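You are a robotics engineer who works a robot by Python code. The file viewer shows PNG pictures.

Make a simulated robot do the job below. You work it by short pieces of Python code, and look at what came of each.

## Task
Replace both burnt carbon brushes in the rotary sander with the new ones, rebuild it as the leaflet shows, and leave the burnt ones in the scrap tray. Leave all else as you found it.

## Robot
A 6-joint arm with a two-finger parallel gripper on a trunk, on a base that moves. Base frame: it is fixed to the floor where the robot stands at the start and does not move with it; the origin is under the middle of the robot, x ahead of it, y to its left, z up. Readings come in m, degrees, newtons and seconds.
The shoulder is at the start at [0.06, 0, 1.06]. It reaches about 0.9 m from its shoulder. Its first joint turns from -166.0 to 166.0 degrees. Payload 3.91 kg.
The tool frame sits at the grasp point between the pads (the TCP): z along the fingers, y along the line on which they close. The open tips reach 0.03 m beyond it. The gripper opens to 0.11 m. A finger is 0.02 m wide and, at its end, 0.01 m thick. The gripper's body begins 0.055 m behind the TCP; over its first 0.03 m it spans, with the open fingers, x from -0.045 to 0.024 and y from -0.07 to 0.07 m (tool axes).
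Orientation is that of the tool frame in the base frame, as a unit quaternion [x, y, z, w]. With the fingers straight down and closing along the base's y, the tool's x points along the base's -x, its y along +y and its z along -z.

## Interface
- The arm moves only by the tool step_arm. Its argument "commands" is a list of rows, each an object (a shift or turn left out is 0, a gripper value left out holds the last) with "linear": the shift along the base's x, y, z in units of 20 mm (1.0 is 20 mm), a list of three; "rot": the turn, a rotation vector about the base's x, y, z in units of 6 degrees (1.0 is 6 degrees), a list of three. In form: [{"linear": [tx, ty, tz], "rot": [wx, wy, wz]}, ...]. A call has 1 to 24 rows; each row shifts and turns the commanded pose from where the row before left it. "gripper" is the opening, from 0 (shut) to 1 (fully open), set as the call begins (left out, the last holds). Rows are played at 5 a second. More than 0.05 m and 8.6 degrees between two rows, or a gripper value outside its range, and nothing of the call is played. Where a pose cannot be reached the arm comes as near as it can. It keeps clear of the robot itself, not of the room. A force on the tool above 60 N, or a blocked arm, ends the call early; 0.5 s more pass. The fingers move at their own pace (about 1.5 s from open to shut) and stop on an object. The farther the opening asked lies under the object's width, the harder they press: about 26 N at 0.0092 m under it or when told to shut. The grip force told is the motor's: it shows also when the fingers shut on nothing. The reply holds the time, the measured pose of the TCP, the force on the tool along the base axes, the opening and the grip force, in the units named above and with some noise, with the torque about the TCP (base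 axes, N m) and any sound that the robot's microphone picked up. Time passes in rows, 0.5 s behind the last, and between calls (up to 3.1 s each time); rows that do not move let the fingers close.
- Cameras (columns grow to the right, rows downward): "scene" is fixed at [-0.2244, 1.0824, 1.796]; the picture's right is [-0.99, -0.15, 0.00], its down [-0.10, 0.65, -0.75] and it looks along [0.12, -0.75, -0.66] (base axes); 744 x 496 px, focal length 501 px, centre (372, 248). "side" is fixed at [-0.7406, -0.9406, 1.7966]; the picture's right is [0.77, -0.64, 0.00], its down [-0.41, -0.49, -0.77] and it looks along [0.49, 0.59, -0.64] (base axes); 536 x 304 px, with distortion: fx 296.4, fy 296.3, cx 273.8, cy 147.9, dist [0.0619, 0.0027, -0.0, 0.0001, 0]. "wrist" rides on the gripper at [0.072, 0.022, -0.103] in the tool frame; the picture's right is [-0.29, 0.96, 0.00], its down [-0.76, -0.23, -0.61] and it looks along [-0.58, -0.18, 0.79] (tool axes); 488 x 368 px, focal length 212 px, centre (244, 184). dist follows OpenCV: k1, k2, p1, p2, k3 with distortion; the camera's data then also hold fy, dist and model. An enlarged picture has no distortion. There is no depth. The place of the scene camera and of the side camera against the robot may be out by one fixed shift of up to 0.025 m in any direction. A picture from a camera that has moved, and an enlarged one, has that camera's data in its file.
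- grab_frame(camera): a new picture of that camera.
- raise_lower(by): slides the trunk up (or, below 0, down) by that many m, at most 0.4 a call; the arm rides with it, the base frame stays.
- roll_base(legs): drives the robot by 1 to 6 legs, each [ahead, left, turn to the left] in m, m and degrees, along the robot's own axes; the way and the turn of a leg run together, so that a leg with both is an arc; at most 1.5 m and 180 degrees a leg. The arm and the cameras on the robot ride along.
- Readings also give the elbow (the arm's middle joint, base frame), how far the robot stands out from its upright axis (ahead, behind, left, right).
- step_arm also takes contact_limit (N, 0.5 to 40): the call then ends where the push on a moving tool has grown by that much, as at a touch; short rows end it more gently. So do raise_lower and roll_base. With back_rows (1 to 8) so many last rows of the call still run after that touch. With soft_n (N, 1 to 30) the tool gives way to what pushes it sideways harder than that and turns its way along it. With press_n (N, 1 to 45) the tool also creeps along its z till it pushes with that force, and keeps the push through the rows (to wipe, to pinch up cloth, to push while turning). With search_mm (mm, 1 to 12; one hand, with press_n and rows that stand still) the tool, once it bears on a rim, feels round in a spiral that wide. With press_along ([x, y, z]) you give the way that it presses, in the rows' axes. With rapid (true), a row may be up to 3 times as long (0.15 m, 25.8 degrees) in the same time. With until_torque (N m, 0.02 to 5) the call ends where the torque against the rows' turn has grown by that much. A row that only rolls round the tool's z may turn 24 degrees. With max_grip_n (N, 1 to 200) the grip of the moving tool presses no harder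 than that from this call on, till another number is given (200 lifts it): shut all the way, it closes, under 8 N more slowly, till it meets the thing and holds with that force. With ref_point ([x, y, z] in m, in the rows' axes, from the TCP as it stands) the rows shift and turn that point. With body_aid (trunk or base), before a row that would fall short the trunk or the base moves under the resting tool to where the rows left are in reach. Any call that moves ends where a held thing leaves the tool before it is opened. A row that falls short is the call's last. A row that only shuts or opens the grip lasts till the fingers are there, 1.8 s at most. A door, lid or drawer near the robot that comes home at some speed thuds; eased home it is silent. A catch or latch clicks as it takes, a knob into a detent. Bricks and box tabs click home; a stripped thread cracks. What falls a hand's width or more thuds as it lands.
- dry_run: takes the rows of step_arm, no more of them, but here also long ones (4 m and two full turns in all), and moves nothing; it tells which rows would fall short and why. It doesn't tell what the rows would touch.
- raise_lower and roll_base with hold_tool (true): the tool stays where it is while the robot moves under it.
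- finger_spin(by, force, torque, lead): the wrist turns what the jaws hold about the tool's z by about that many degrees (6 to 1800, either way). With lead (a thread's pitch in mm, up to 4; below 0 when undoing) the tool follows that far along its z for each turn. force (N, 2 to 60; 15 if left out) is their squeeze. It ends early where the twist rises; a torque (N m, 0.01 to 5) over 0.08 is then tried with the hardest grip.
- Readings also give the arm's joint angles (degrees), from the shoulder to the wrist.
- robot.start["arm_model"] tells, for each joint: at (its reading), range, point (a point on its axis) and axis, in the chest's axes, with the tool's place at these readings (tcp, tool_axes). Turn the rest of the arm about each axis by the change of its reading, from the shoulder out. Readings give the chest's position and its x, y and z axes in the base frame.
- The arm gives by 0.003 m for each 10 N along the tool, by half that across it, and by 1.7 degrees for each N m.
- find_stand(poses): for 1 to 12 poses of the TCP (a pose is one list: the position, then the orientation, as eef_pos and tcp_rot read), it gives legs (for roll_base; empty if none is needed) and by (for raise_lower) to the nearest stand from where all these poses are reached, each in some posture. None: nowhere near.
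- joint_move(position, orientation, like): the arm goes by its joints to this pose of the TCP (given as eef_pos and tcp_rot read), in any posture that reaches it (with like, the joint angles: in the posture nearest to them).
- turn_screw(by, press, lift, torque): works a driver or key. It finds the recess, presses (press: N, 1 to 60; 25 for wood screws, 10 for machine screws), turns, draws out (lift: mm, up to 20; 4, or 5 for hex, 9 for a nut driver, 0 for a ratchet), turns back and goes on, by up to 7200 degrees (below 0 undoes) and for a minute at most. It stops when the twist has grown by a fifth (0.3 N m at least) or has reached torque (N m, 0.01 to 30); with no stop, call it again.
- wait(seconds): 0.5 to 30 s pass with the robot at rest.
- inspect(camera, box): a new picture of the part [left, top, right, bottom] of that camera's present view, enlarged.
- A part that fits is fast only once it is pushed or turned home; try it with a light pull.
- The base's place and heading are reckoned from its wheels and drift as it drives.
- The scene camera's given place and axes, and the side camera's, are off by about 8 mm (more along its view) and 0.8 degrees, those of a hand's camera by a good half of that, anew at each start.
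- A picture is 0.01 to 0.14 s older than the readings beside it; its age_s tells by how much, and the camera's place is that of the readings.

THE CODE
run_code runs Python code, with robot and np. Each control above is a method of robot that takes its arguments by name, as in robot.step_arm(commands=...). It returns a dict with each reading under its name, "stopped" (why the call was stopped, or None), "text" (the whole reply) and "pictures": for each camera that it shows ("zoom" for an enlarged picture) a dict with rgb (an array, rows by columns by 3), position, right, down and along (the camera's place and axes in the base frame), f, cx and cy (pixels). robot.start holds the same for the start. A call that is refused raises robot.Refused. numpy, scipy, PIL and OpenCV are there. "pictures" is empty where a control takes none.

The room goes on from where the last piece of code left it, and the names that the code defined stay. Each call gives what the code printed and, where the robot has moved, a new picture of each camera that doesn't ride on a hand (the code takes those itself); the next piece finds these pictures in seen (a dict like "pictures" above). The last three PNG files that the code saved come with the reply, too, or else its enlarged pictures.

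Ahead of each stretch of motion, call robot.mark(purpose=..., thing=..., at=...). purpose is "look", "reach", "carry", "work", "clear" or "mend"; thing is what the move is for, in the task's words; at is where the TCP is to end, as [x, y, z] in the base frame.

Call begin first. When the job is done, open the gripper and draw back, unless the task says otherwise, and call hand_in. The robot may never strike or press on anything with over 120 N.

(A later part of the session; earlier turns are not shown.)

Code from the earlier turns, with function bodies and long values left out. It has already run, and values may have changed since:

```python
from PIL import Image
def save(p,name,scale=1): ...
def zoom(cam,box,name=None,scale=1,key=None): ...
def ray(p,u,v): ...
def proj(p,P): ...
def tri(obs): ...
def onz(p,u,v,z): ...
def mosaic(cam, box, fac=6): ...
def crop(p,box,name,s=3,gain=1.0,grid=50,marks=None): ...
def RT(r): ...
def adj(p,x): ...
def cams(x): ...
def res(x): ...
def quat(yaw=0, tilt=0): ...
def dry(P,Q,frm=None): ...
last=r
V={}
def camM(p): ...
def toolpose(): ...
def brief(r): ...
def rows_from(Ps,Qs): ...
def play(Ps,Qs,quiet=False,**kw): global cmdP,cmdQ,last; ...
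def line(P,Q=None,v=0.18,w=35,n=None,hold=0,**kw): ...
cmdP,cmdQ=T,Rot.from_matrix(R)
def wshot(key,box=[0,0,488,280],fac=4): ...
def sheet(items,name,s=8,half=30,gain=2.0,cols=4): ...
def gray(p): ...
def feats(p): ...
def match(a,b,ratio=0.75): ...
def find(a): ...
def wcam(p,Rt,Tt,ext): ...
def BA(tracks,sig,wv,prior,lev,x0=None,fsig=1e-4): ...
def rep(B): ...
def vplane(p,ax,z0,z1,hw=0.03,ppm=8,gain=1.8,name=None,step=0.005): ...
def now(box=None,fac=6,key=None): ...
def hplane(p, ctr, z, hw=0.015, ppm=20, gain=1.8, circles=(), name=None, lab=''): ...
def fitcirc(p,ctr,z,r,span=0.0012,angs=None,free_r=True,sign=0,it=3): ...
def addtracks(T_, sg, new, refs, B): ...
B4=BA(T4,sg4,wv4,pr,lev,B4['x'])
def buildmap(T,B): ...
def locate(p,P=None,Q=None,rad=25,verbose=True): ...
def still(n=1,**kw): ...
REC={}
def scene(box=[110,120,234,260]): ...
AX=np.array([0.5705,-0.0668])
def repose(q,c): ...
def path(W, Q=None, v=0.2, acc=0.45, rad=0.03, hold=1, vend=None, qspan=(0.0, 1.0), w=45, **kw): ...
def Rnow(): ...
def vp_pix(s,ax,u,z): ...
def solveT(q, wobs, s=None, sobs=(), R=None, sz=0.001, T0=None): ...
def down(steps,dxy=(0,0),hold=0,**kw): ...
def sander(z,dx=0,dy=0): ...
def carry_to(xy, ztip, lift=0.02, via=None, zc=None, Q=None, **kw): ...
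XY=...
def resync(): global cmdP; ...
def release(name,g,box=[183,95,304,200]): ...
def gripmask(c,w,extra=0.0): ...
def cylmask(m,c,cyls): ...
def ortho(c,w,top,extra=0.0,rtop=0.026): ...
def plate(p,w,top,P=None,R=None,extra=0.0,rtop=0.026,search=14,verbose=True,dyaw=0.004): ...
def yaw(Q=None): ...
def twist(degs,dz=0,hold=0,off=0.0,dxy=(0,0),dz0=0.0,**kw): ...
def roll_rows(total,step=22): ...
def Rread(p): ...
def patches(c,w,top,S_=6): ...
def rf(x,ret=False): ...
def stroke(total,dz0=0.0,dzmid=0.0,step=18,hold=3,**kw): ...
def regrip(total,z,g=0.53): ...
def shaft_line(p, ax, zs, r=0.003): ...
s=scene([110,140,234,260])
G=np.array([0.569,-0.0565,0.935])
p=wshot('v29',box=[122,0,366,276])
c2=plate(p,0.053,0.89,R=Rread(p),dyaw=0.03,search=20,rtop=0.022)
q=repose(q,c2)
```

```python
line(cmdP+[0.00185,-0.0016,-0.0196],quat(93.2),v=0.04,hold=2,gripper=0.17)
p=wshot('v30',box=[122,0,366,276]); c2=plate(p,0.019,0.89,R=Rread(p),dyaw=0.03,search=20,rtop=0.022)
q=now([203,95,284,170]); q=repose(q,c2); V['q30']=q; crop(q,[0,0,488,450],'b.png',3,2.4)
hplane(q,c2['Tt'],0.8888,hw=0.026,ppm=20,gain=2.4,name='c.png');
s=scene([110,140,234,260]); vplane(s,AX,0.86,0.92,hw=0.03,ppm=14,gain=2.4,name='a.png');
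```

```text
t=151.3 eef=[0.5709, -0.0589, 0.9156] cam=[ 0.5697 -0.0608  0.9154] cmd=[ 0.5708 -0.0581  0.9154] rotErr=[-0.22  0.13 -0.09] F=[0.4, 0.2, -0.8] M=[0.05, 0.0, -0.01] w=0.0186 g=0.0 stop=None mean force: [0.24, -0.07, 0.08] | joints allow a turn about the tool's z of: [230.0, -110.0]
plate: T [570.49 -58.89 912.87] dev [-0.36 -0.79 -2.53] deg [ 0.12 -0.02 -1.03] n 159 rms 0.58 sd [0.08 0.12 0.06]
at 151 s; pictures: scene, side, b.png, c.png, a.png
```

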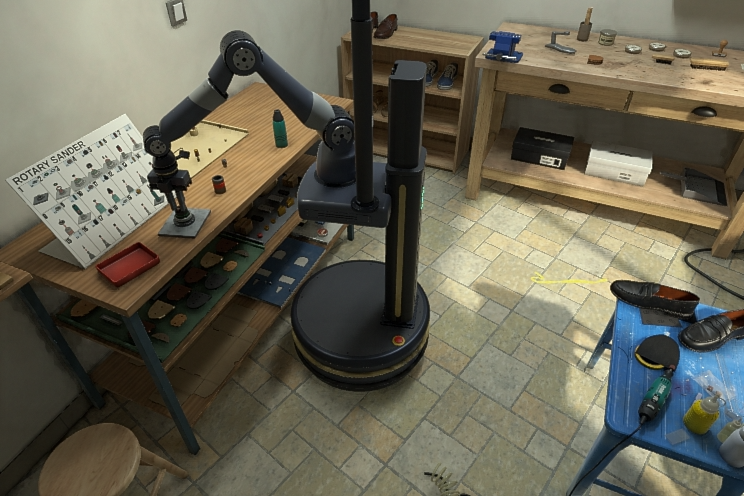

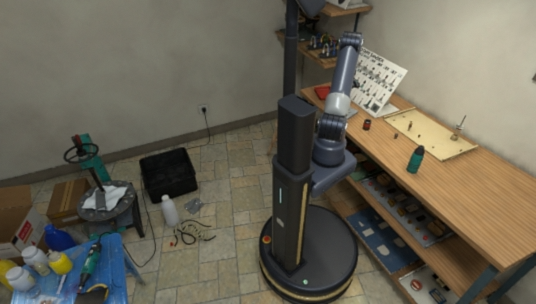

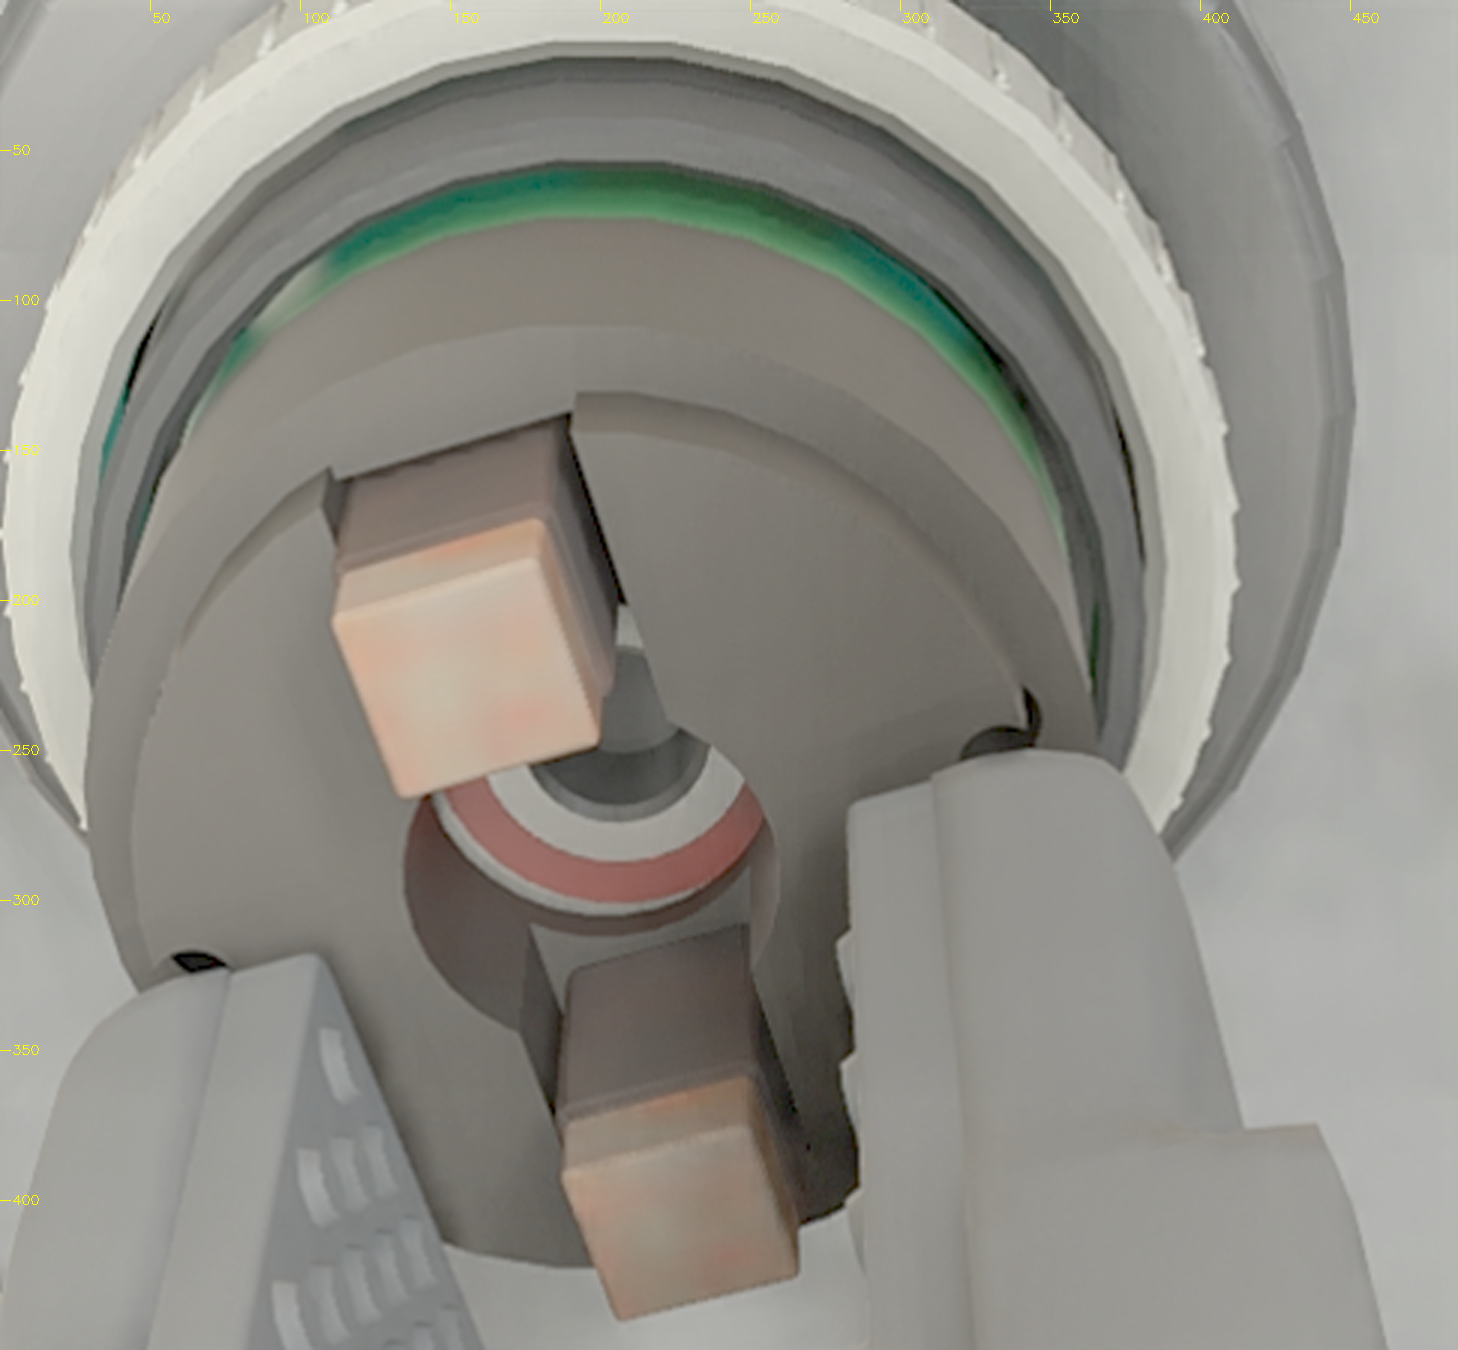

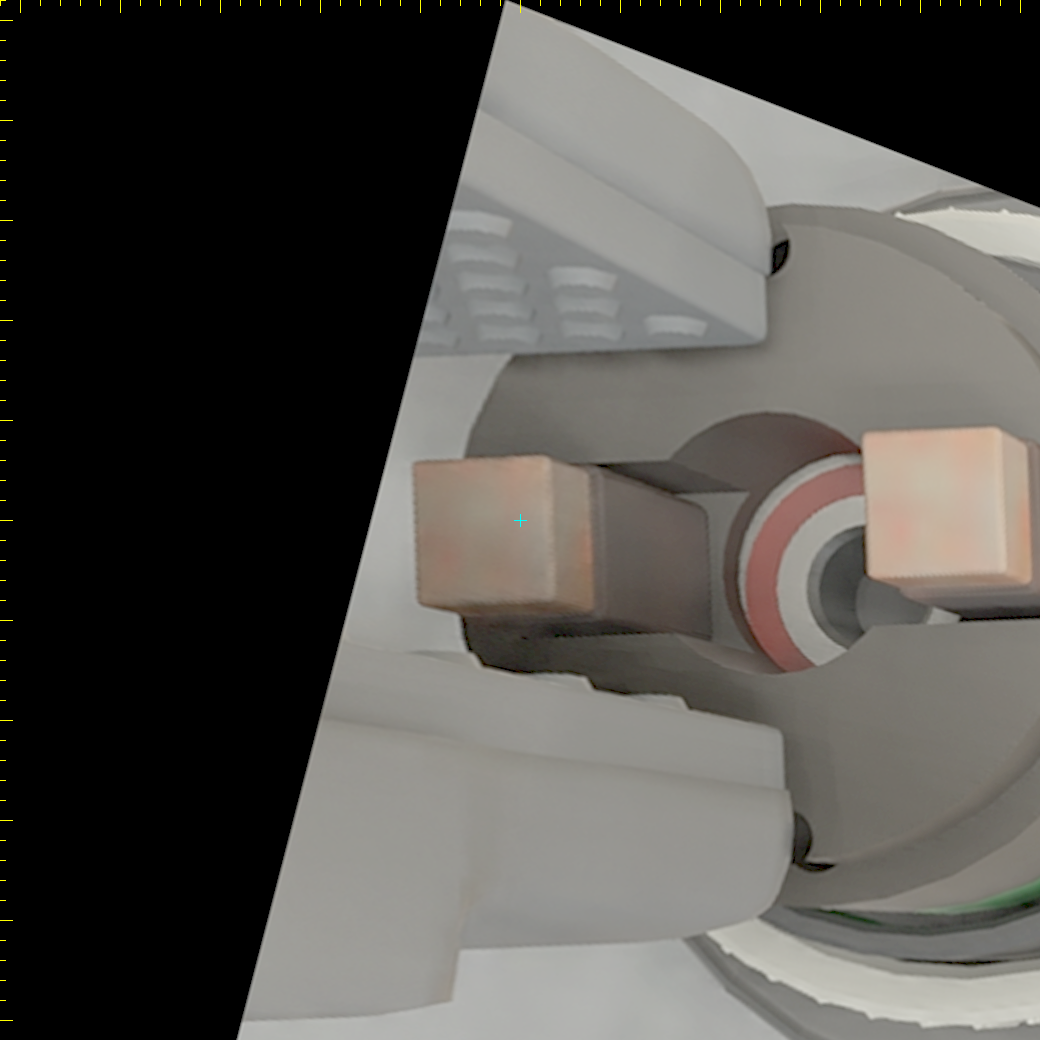

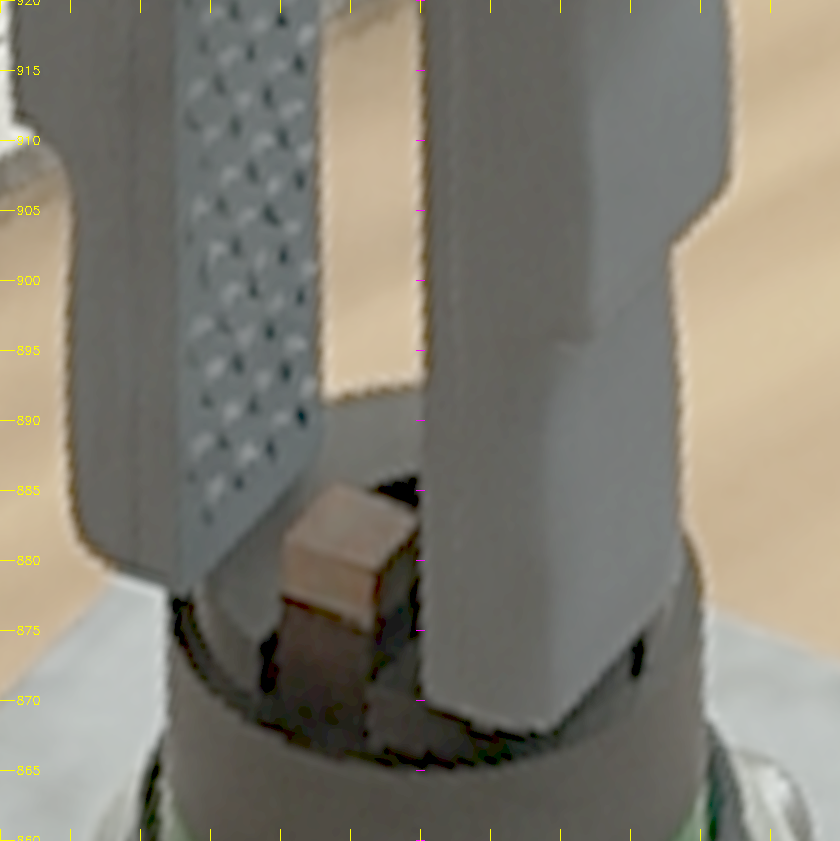

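```python
print(last['chest position'],last['chest axes'],last['joint angles'])
r=robot.wait(seconds=1.0); last=r; brief(r); print(last['chest position'],last['chest axes'],last['joint angles'])
p=wshot('v31',box=[122,0,366,276]); c2=plate(p,0.019,0.89,R=Rread(p),dyaw=0.03,search=20,rtop=0.022)
```

```text
[0.0653, -0.3234, 1.0599] [[0.9999, -0.017, -0.0008], [0.017, 0.9999, -0.0011], [0.0008, 0.0011, 1.0]] [-31.8, 48.0, 0.0, 74.1, -0.2, 58.2, -62.1]
t=152.3 eef=[0.5709, -0.0588, 0.9158] cam=[ 0.5697 -0.0608  0.9155] cmd=[ 0.5708 -0.0581  0.9154] rotErr=[-0.22  0.12 -0.09] F=[0.8, 0.2, -0.3] M=[0.0, 0.0, 0.0] w=0.0186 g=0.1 stop=None mean force: [-0.06, -0.06, -0.1]
[0.0653, -0.3234, 1.0599] [[0.9999, -0.017, -0.0008], [0.017, 0.9999, -0.0011], [0.0008, 0.0011, 1.0]] [-31.8, 48.0, 0.0, 74.1, -0.2, 58.2, -62.1]
plate: T [570.38 -58.72 913.1 ] dev [-0.47 -0.62 -2.3 ] deg [ 0.07 -0.06 -0.98] n 163 rms 0.58 sd [0.1  0.1  0.06]
at 152 s; pictures: scene, side, 1239_zoom.png, 1240_zoom.png, 1241_zoom.png
```

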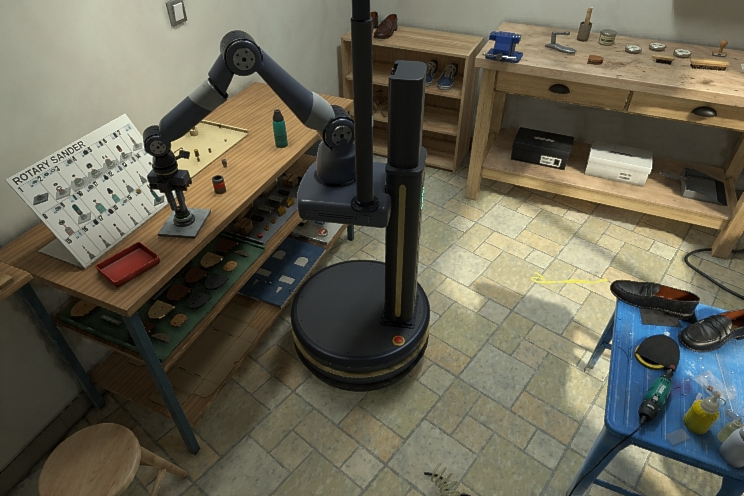

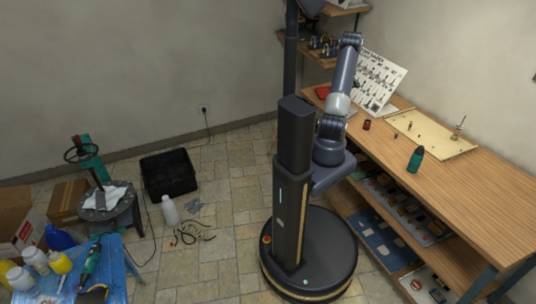

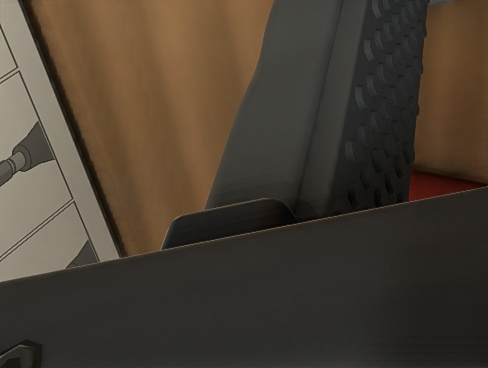

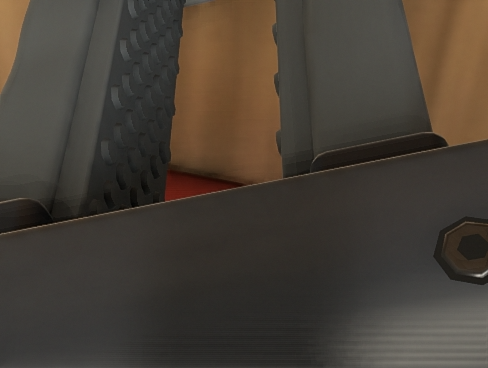

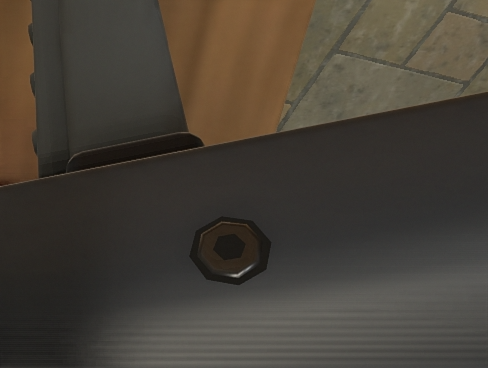

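```python
line(cmdP+[-0.0004,0.0014,-0.0003],n=1,hold=4,gripper=0.0)
p=wshot('v32',box=[122,0,366,276]); c2=plate(p,0.008,0.89,R=Rread(p),dyaw=0.03,search=20,rtop=0.022)
q=repose(now([203,95,284,170]),c2); REC['A']=dict(cmd=cmdP.copy(),Q=cmdQ,Tp=c2['Tt'].copy(),Rp=c2['Rt'].copy(),img=q)
robot.mark(purpose='work',thing='first burnt brush (pull out)',at=[float(v) for v in cmdP+[0,0,0.02]])
r=down([-0.7,-1,-1.3,-2,-3,-3,-2,-1],hold=1,contact_limit=14)
p=wshot('v33',box=[122,0,366,276]); c2=plate(p,0.008,0.90,R=Rread(p),dyaw=0.03,search=20,rtop=0.022)
q2=repose(now([203,95,284,170]),c2); REC['A_up']=dict(cmd=cmdP.copy(),Q=cmdQ,Tp=c2['Tt'].copy(),Rp=c2['Rt'].copy(),img=q2)
Image.fromarray(np.hstack([crop(q,[80,100,360,450],None,3,2.4),crop(q2,[80,100,360,450],None,3,2.4)])).save('b.png')
s=scene([110,140,234,260]); REC['A_up']['s']=s; vplane(s,AX,0.86,0.92,hw=0.03,ppm=14,gain=2.4,name='a.png');
```

```text
t=153.4 eef=[0.5705, -0.0577, 0.9155] cam=[ 0.5703 -0.0581  0.9145] cmd=[ 0.5705 -0.0567  0.9151] rotErr=[-0.27  0.1  -0.14] F=[0.1, 0.6, 0.3] M=[0.02, -0.02, 0.0] w=0.0073 g=26.6 stop=None mean force: [0.03, 0.24, -0.22] | joints allow a turn about the tool's z of: [230.0, -110.0]
plate: T [571.05 -57.5  912.68] dev [ 0.6  -0.8  -2.42] deg [ 0.16  0.   -0.94] n 154 rms 0.7 sd [0.08 0.13 0.06]
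t=155.4 eef=[0.5707, -0.058, 0.9276] cam=[ 0.57   -0.0586  0.9283] cmd=[ 0.5705 -0.0567  0.9291] rotErr=[-0.36  0.15 -0.1 ] F=[-0.4, 0.2, -0.6] M=[0.05, -0.03, -0.02] w=0.0073 g=25.5 stop=None joints allow a turn about the tool's z of: [230.0, -110.0]
plate: T [570.4  -57.39 925.56] dev [-0.05 -0.69 -3.54] deg [ 0.05 -0.01 -1.07] n 170 rms 0.43 sd [0.09 0.1  0.06]
at 155 s; pictures: scene, side, b.png, a.png
```

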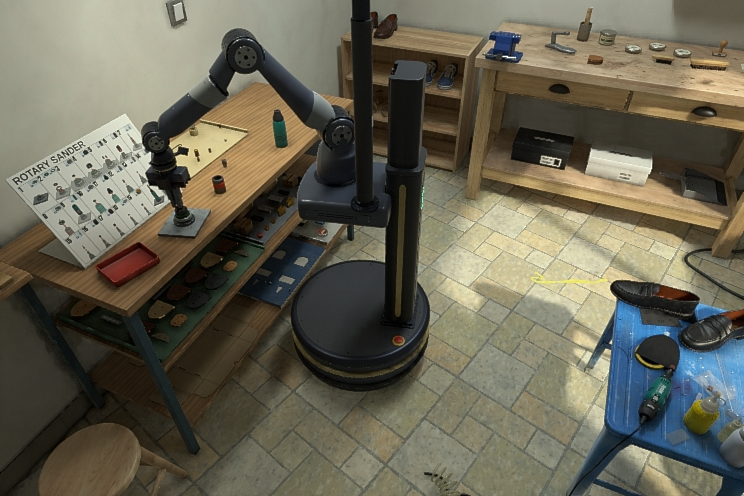

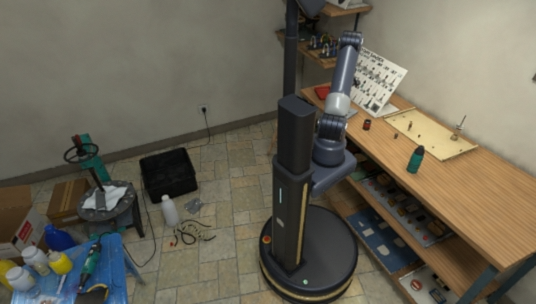

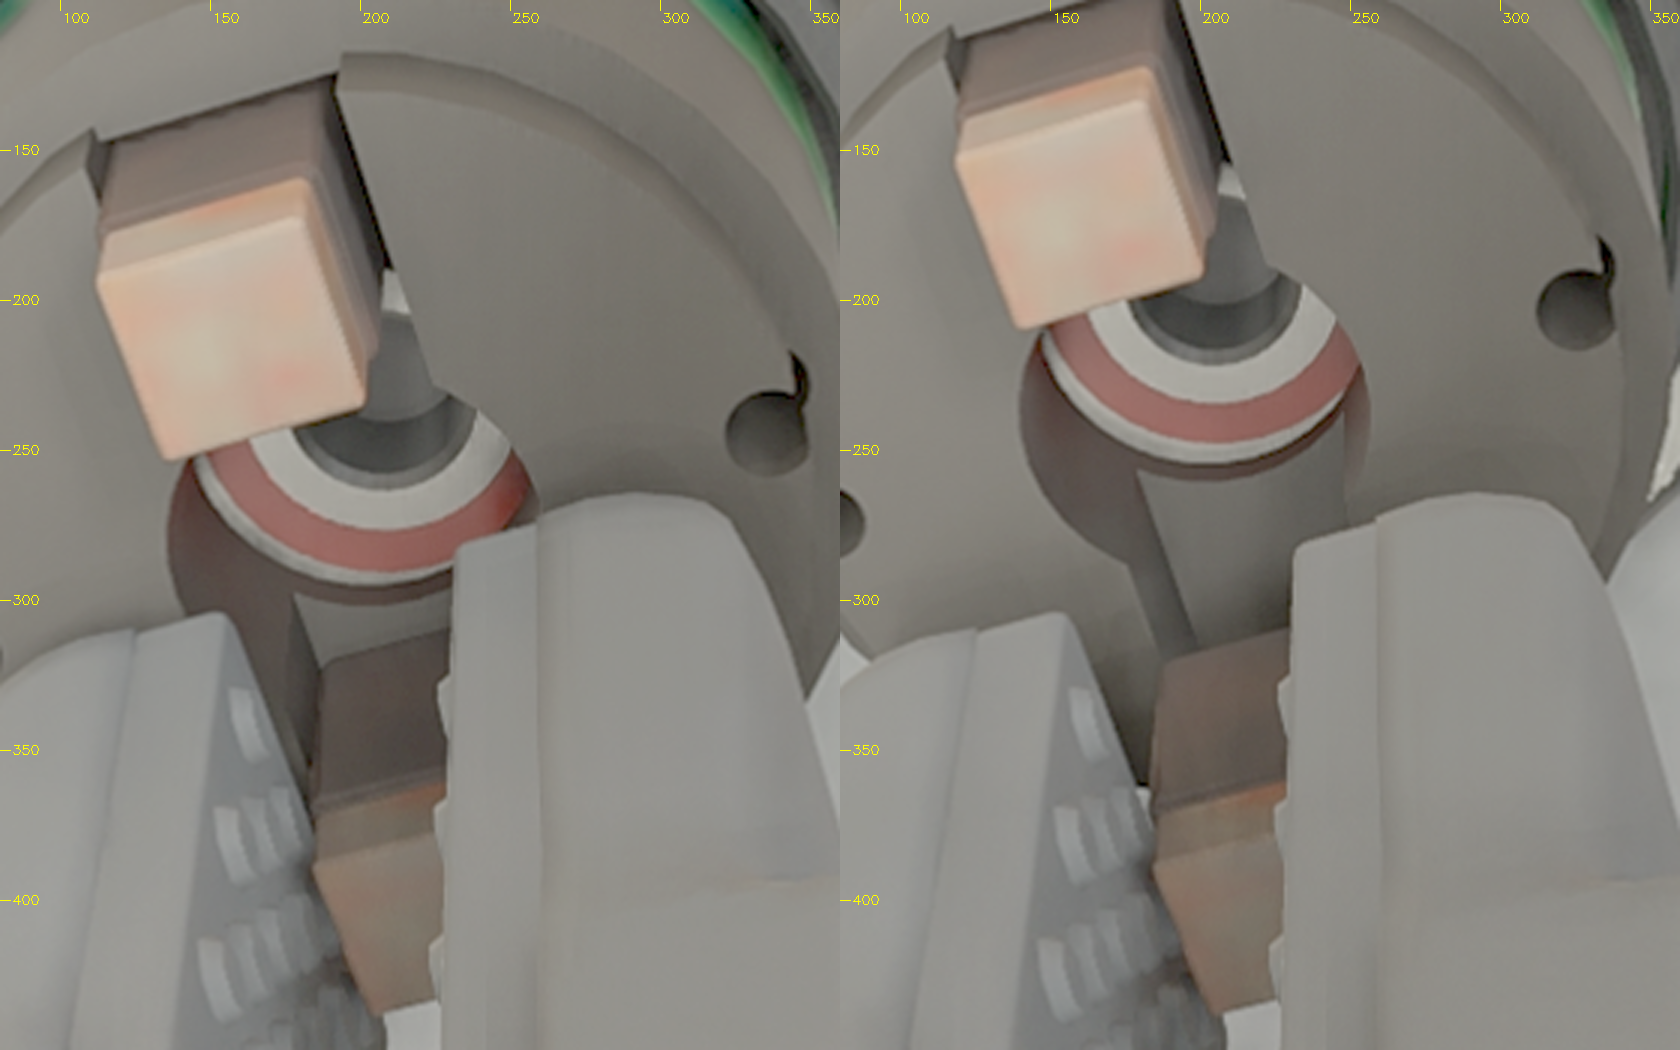

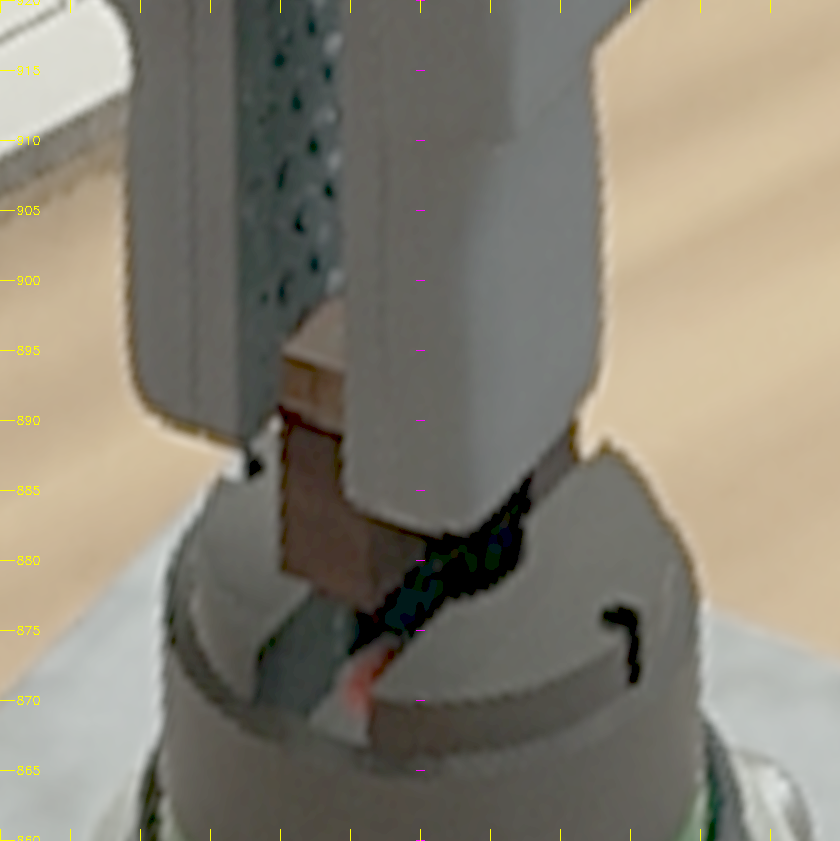

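```python
c3,c4,cv2_=B4['c']['v3'],B4['c']['v4'],B4['c']['v2']
TR=[]
for (a,b,d) in [((1430,150),(1535,130),(1630,150)),((1722,243),(1873,240),(1876,233)),((1555,487),(1660,522),(1707,450)),((1303,425),(1366,455),(1491,395))]:
    X,e=tri([(c3,*a),(c4,*b),(cv2_,*d)]); TR.append(X); print(X,e)
TR=np.array(TR); tcx=TR.mean(0); ua=(TR[1]-TR[0]+TR[2]-TR[3])/2; ub=(TR[3]-TR[0]+TR[2]-TR[1])/2; print(tcx,ua,ub)
TA=(tcx-0.2*ua-0.17*ub)[:2]; TB=(tcx-0.22*ua+0.17*ub)[:2]; print(TA,TB,np.linalg.norm(TA-[0.125,-0.325]),np.linalg.norm(TB-[0.125,-0.325]))
```

```text
[0.5665 0.1241 0.8265] [0.6, 0.3, 0.3]
[0.6287 0.2281 0.8398] [0.1, 0.5, 0.4]
[0.7157 0.1761 0.8412] [0.7, 1.2, 1.0]
[0.6565 0.0677 0.8352] [1.3, 1.4, 0.2]
[0.6418 0.149  0.8357] [0.0607 0.1062 0.0097] [ 0.0885 -0.0542  0.005 ]
[0.6146 0.137 ] [0.6435 0.1164] 0.6731899262488134 0.6809692856079834
at 155 s; pictures: none, as the robot has not moved
```

```python
TA=np.array([0.604,0.130]); TB=np.array([0.639,0.110])
robot.mark(purpose='carry',thing='first burnt brush, to the scrap tray',at=[0.604,0.130,0.862])
path([cmdP+[0,0.004,0.012],np.r_[TA,0.925],np.r_[TA,0.868]],rad=0.04,hold=0)
r=down([1.5,1.2,1,1,1,1,1,1,1],contact_limit=2.5)
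q=now([163,80,324,200],4); save(q,'a.png',1.5)
```

```text
rows 11
t=157.9 eef=[0.6051, 0.129, 0.868] cam=[0.605  0.1293 0.8679] cmd=[0.604 0.13  0.868] rotErr=[ 0.02 -0.12 -0.14] F=[0.8, -0.1, 0.0] M=[0.02, -0.01, 0.01] w=0.0073 g=26.0 stop=None joints allow a turn about the tool's z of: [220.0, -120.0]
t=159.5 eef=[0.605, 0.1299, 0.8649] cam=[0.6049 0.1287 0.863 ] cmd=[0.604  0.13   0.8583] rotErr=[-0.07 -0.18 -0.13] F=[-0.6, 0.5, 0.5] M=[0.03, 0.03, -0.02] w=0.0073 g=25.9 stop=stopped in row 5: the force on the tool changed by as much as was asked; the commanded pose now lies on the row's line, as far along as the tool got joints allow a turn about the tool's z of: [220.0, -120.0] | stopped in row 5: the force on the tool changed by as much as was asked; the commanded pose now lies on the row's line, as far along as the tool got
at 160 s; pictures: scene, side, a.png
```

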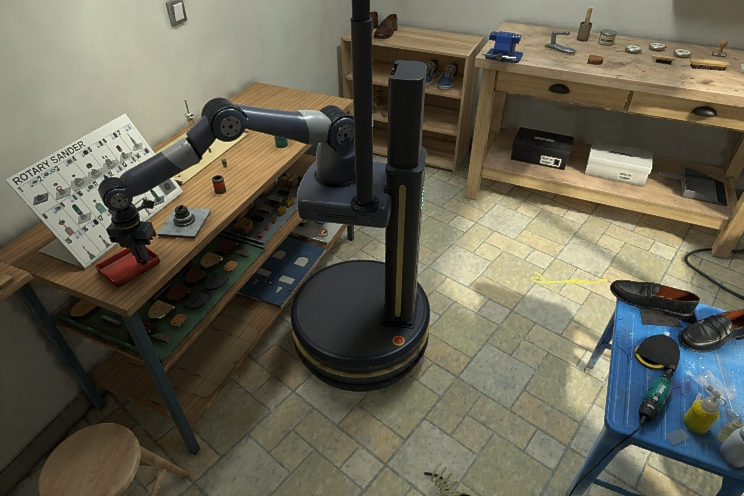

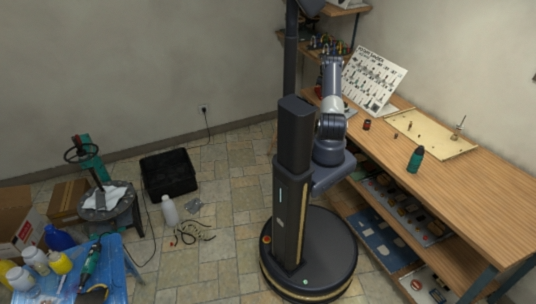

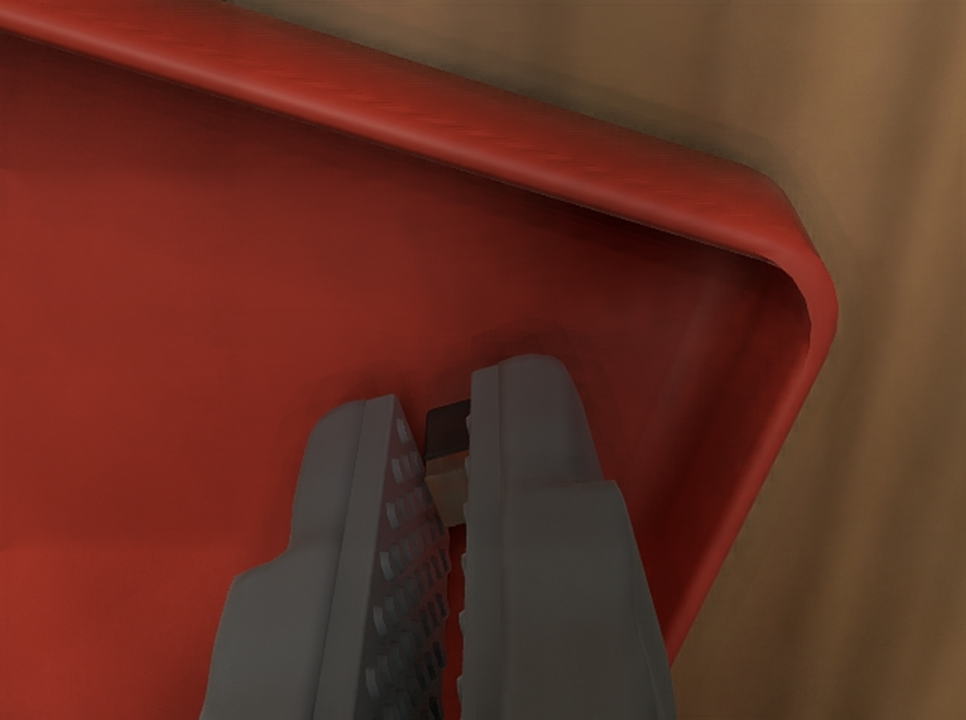

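```python
resync()
release('first burnt brush',0.165,box=[163,80,324,200])
G=np.array([0.5715,-0.0786,0.9175])
robot.mark(purpose='reach',thing='second burnt brush',at=[0.5715,-0.0786,0.915])
path([cmdP+[0,0,0.075],G+[0,0,0.03],G],rad=0.03,hold=1)
p=wshot('v34',box=[122,0,366,276]); c2=plate(p,0.019,0.89,R=Rread(p),dyaw=0.03,search=20,rtop=0.022)
q=repose(now([203,105,284,195]),c2); V['q34']=q; crop(q,[0,0,488,540],'b.png',2.5,2.4)
hplane(q,c2['Tt'],0.8888,hw=0.026,ppm=20,gain=2.4,name='c.png');
```

```text
resync z [0.604  0.13   0.8635]
t=160.1 eef=[0.6046, 0.1297, 0.8634] cam=[0.6054 0.1293 0.8642] cmd=[0.604  0.13   0.8635] rotErr=[-0.08 -0.03 -0.09] F=[-0.1, -0.1, 0.7] M=[-0.01, 0.01, 0.01] w=0.0184 g=0.0 stop=None mean force: [0.33, -0.01, 0.16] | joints allow a turn about the tool's z of: [220.0, -120.0]
rows 15
t=163.3 eef=[0.5708, -0.0793, 0.9188] cam=[ 0.5722 -0.0805  0.918 ] cmd=[ 0.5715 -0.0786  0.9175] rotErr=[-0.08 -0.07 -0.17] F=[-0.1, 0.5, 0.0] M=[0.01, -0.01, 0.01] w=0.0184 g=0.1 stop=None joints allow a turn about the tool's z of: [230.0, -100.0]
plate: T [570.63 -79.86 915.12] dev [-0.87 -1.26 -2.38] deg [ 0.29 -0.24 -0.94] n 168 rms 0.51 sd [0.14 0.14 0.05]
at 163 s; pictures: scene, side, a.png, b.png, c.png
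```

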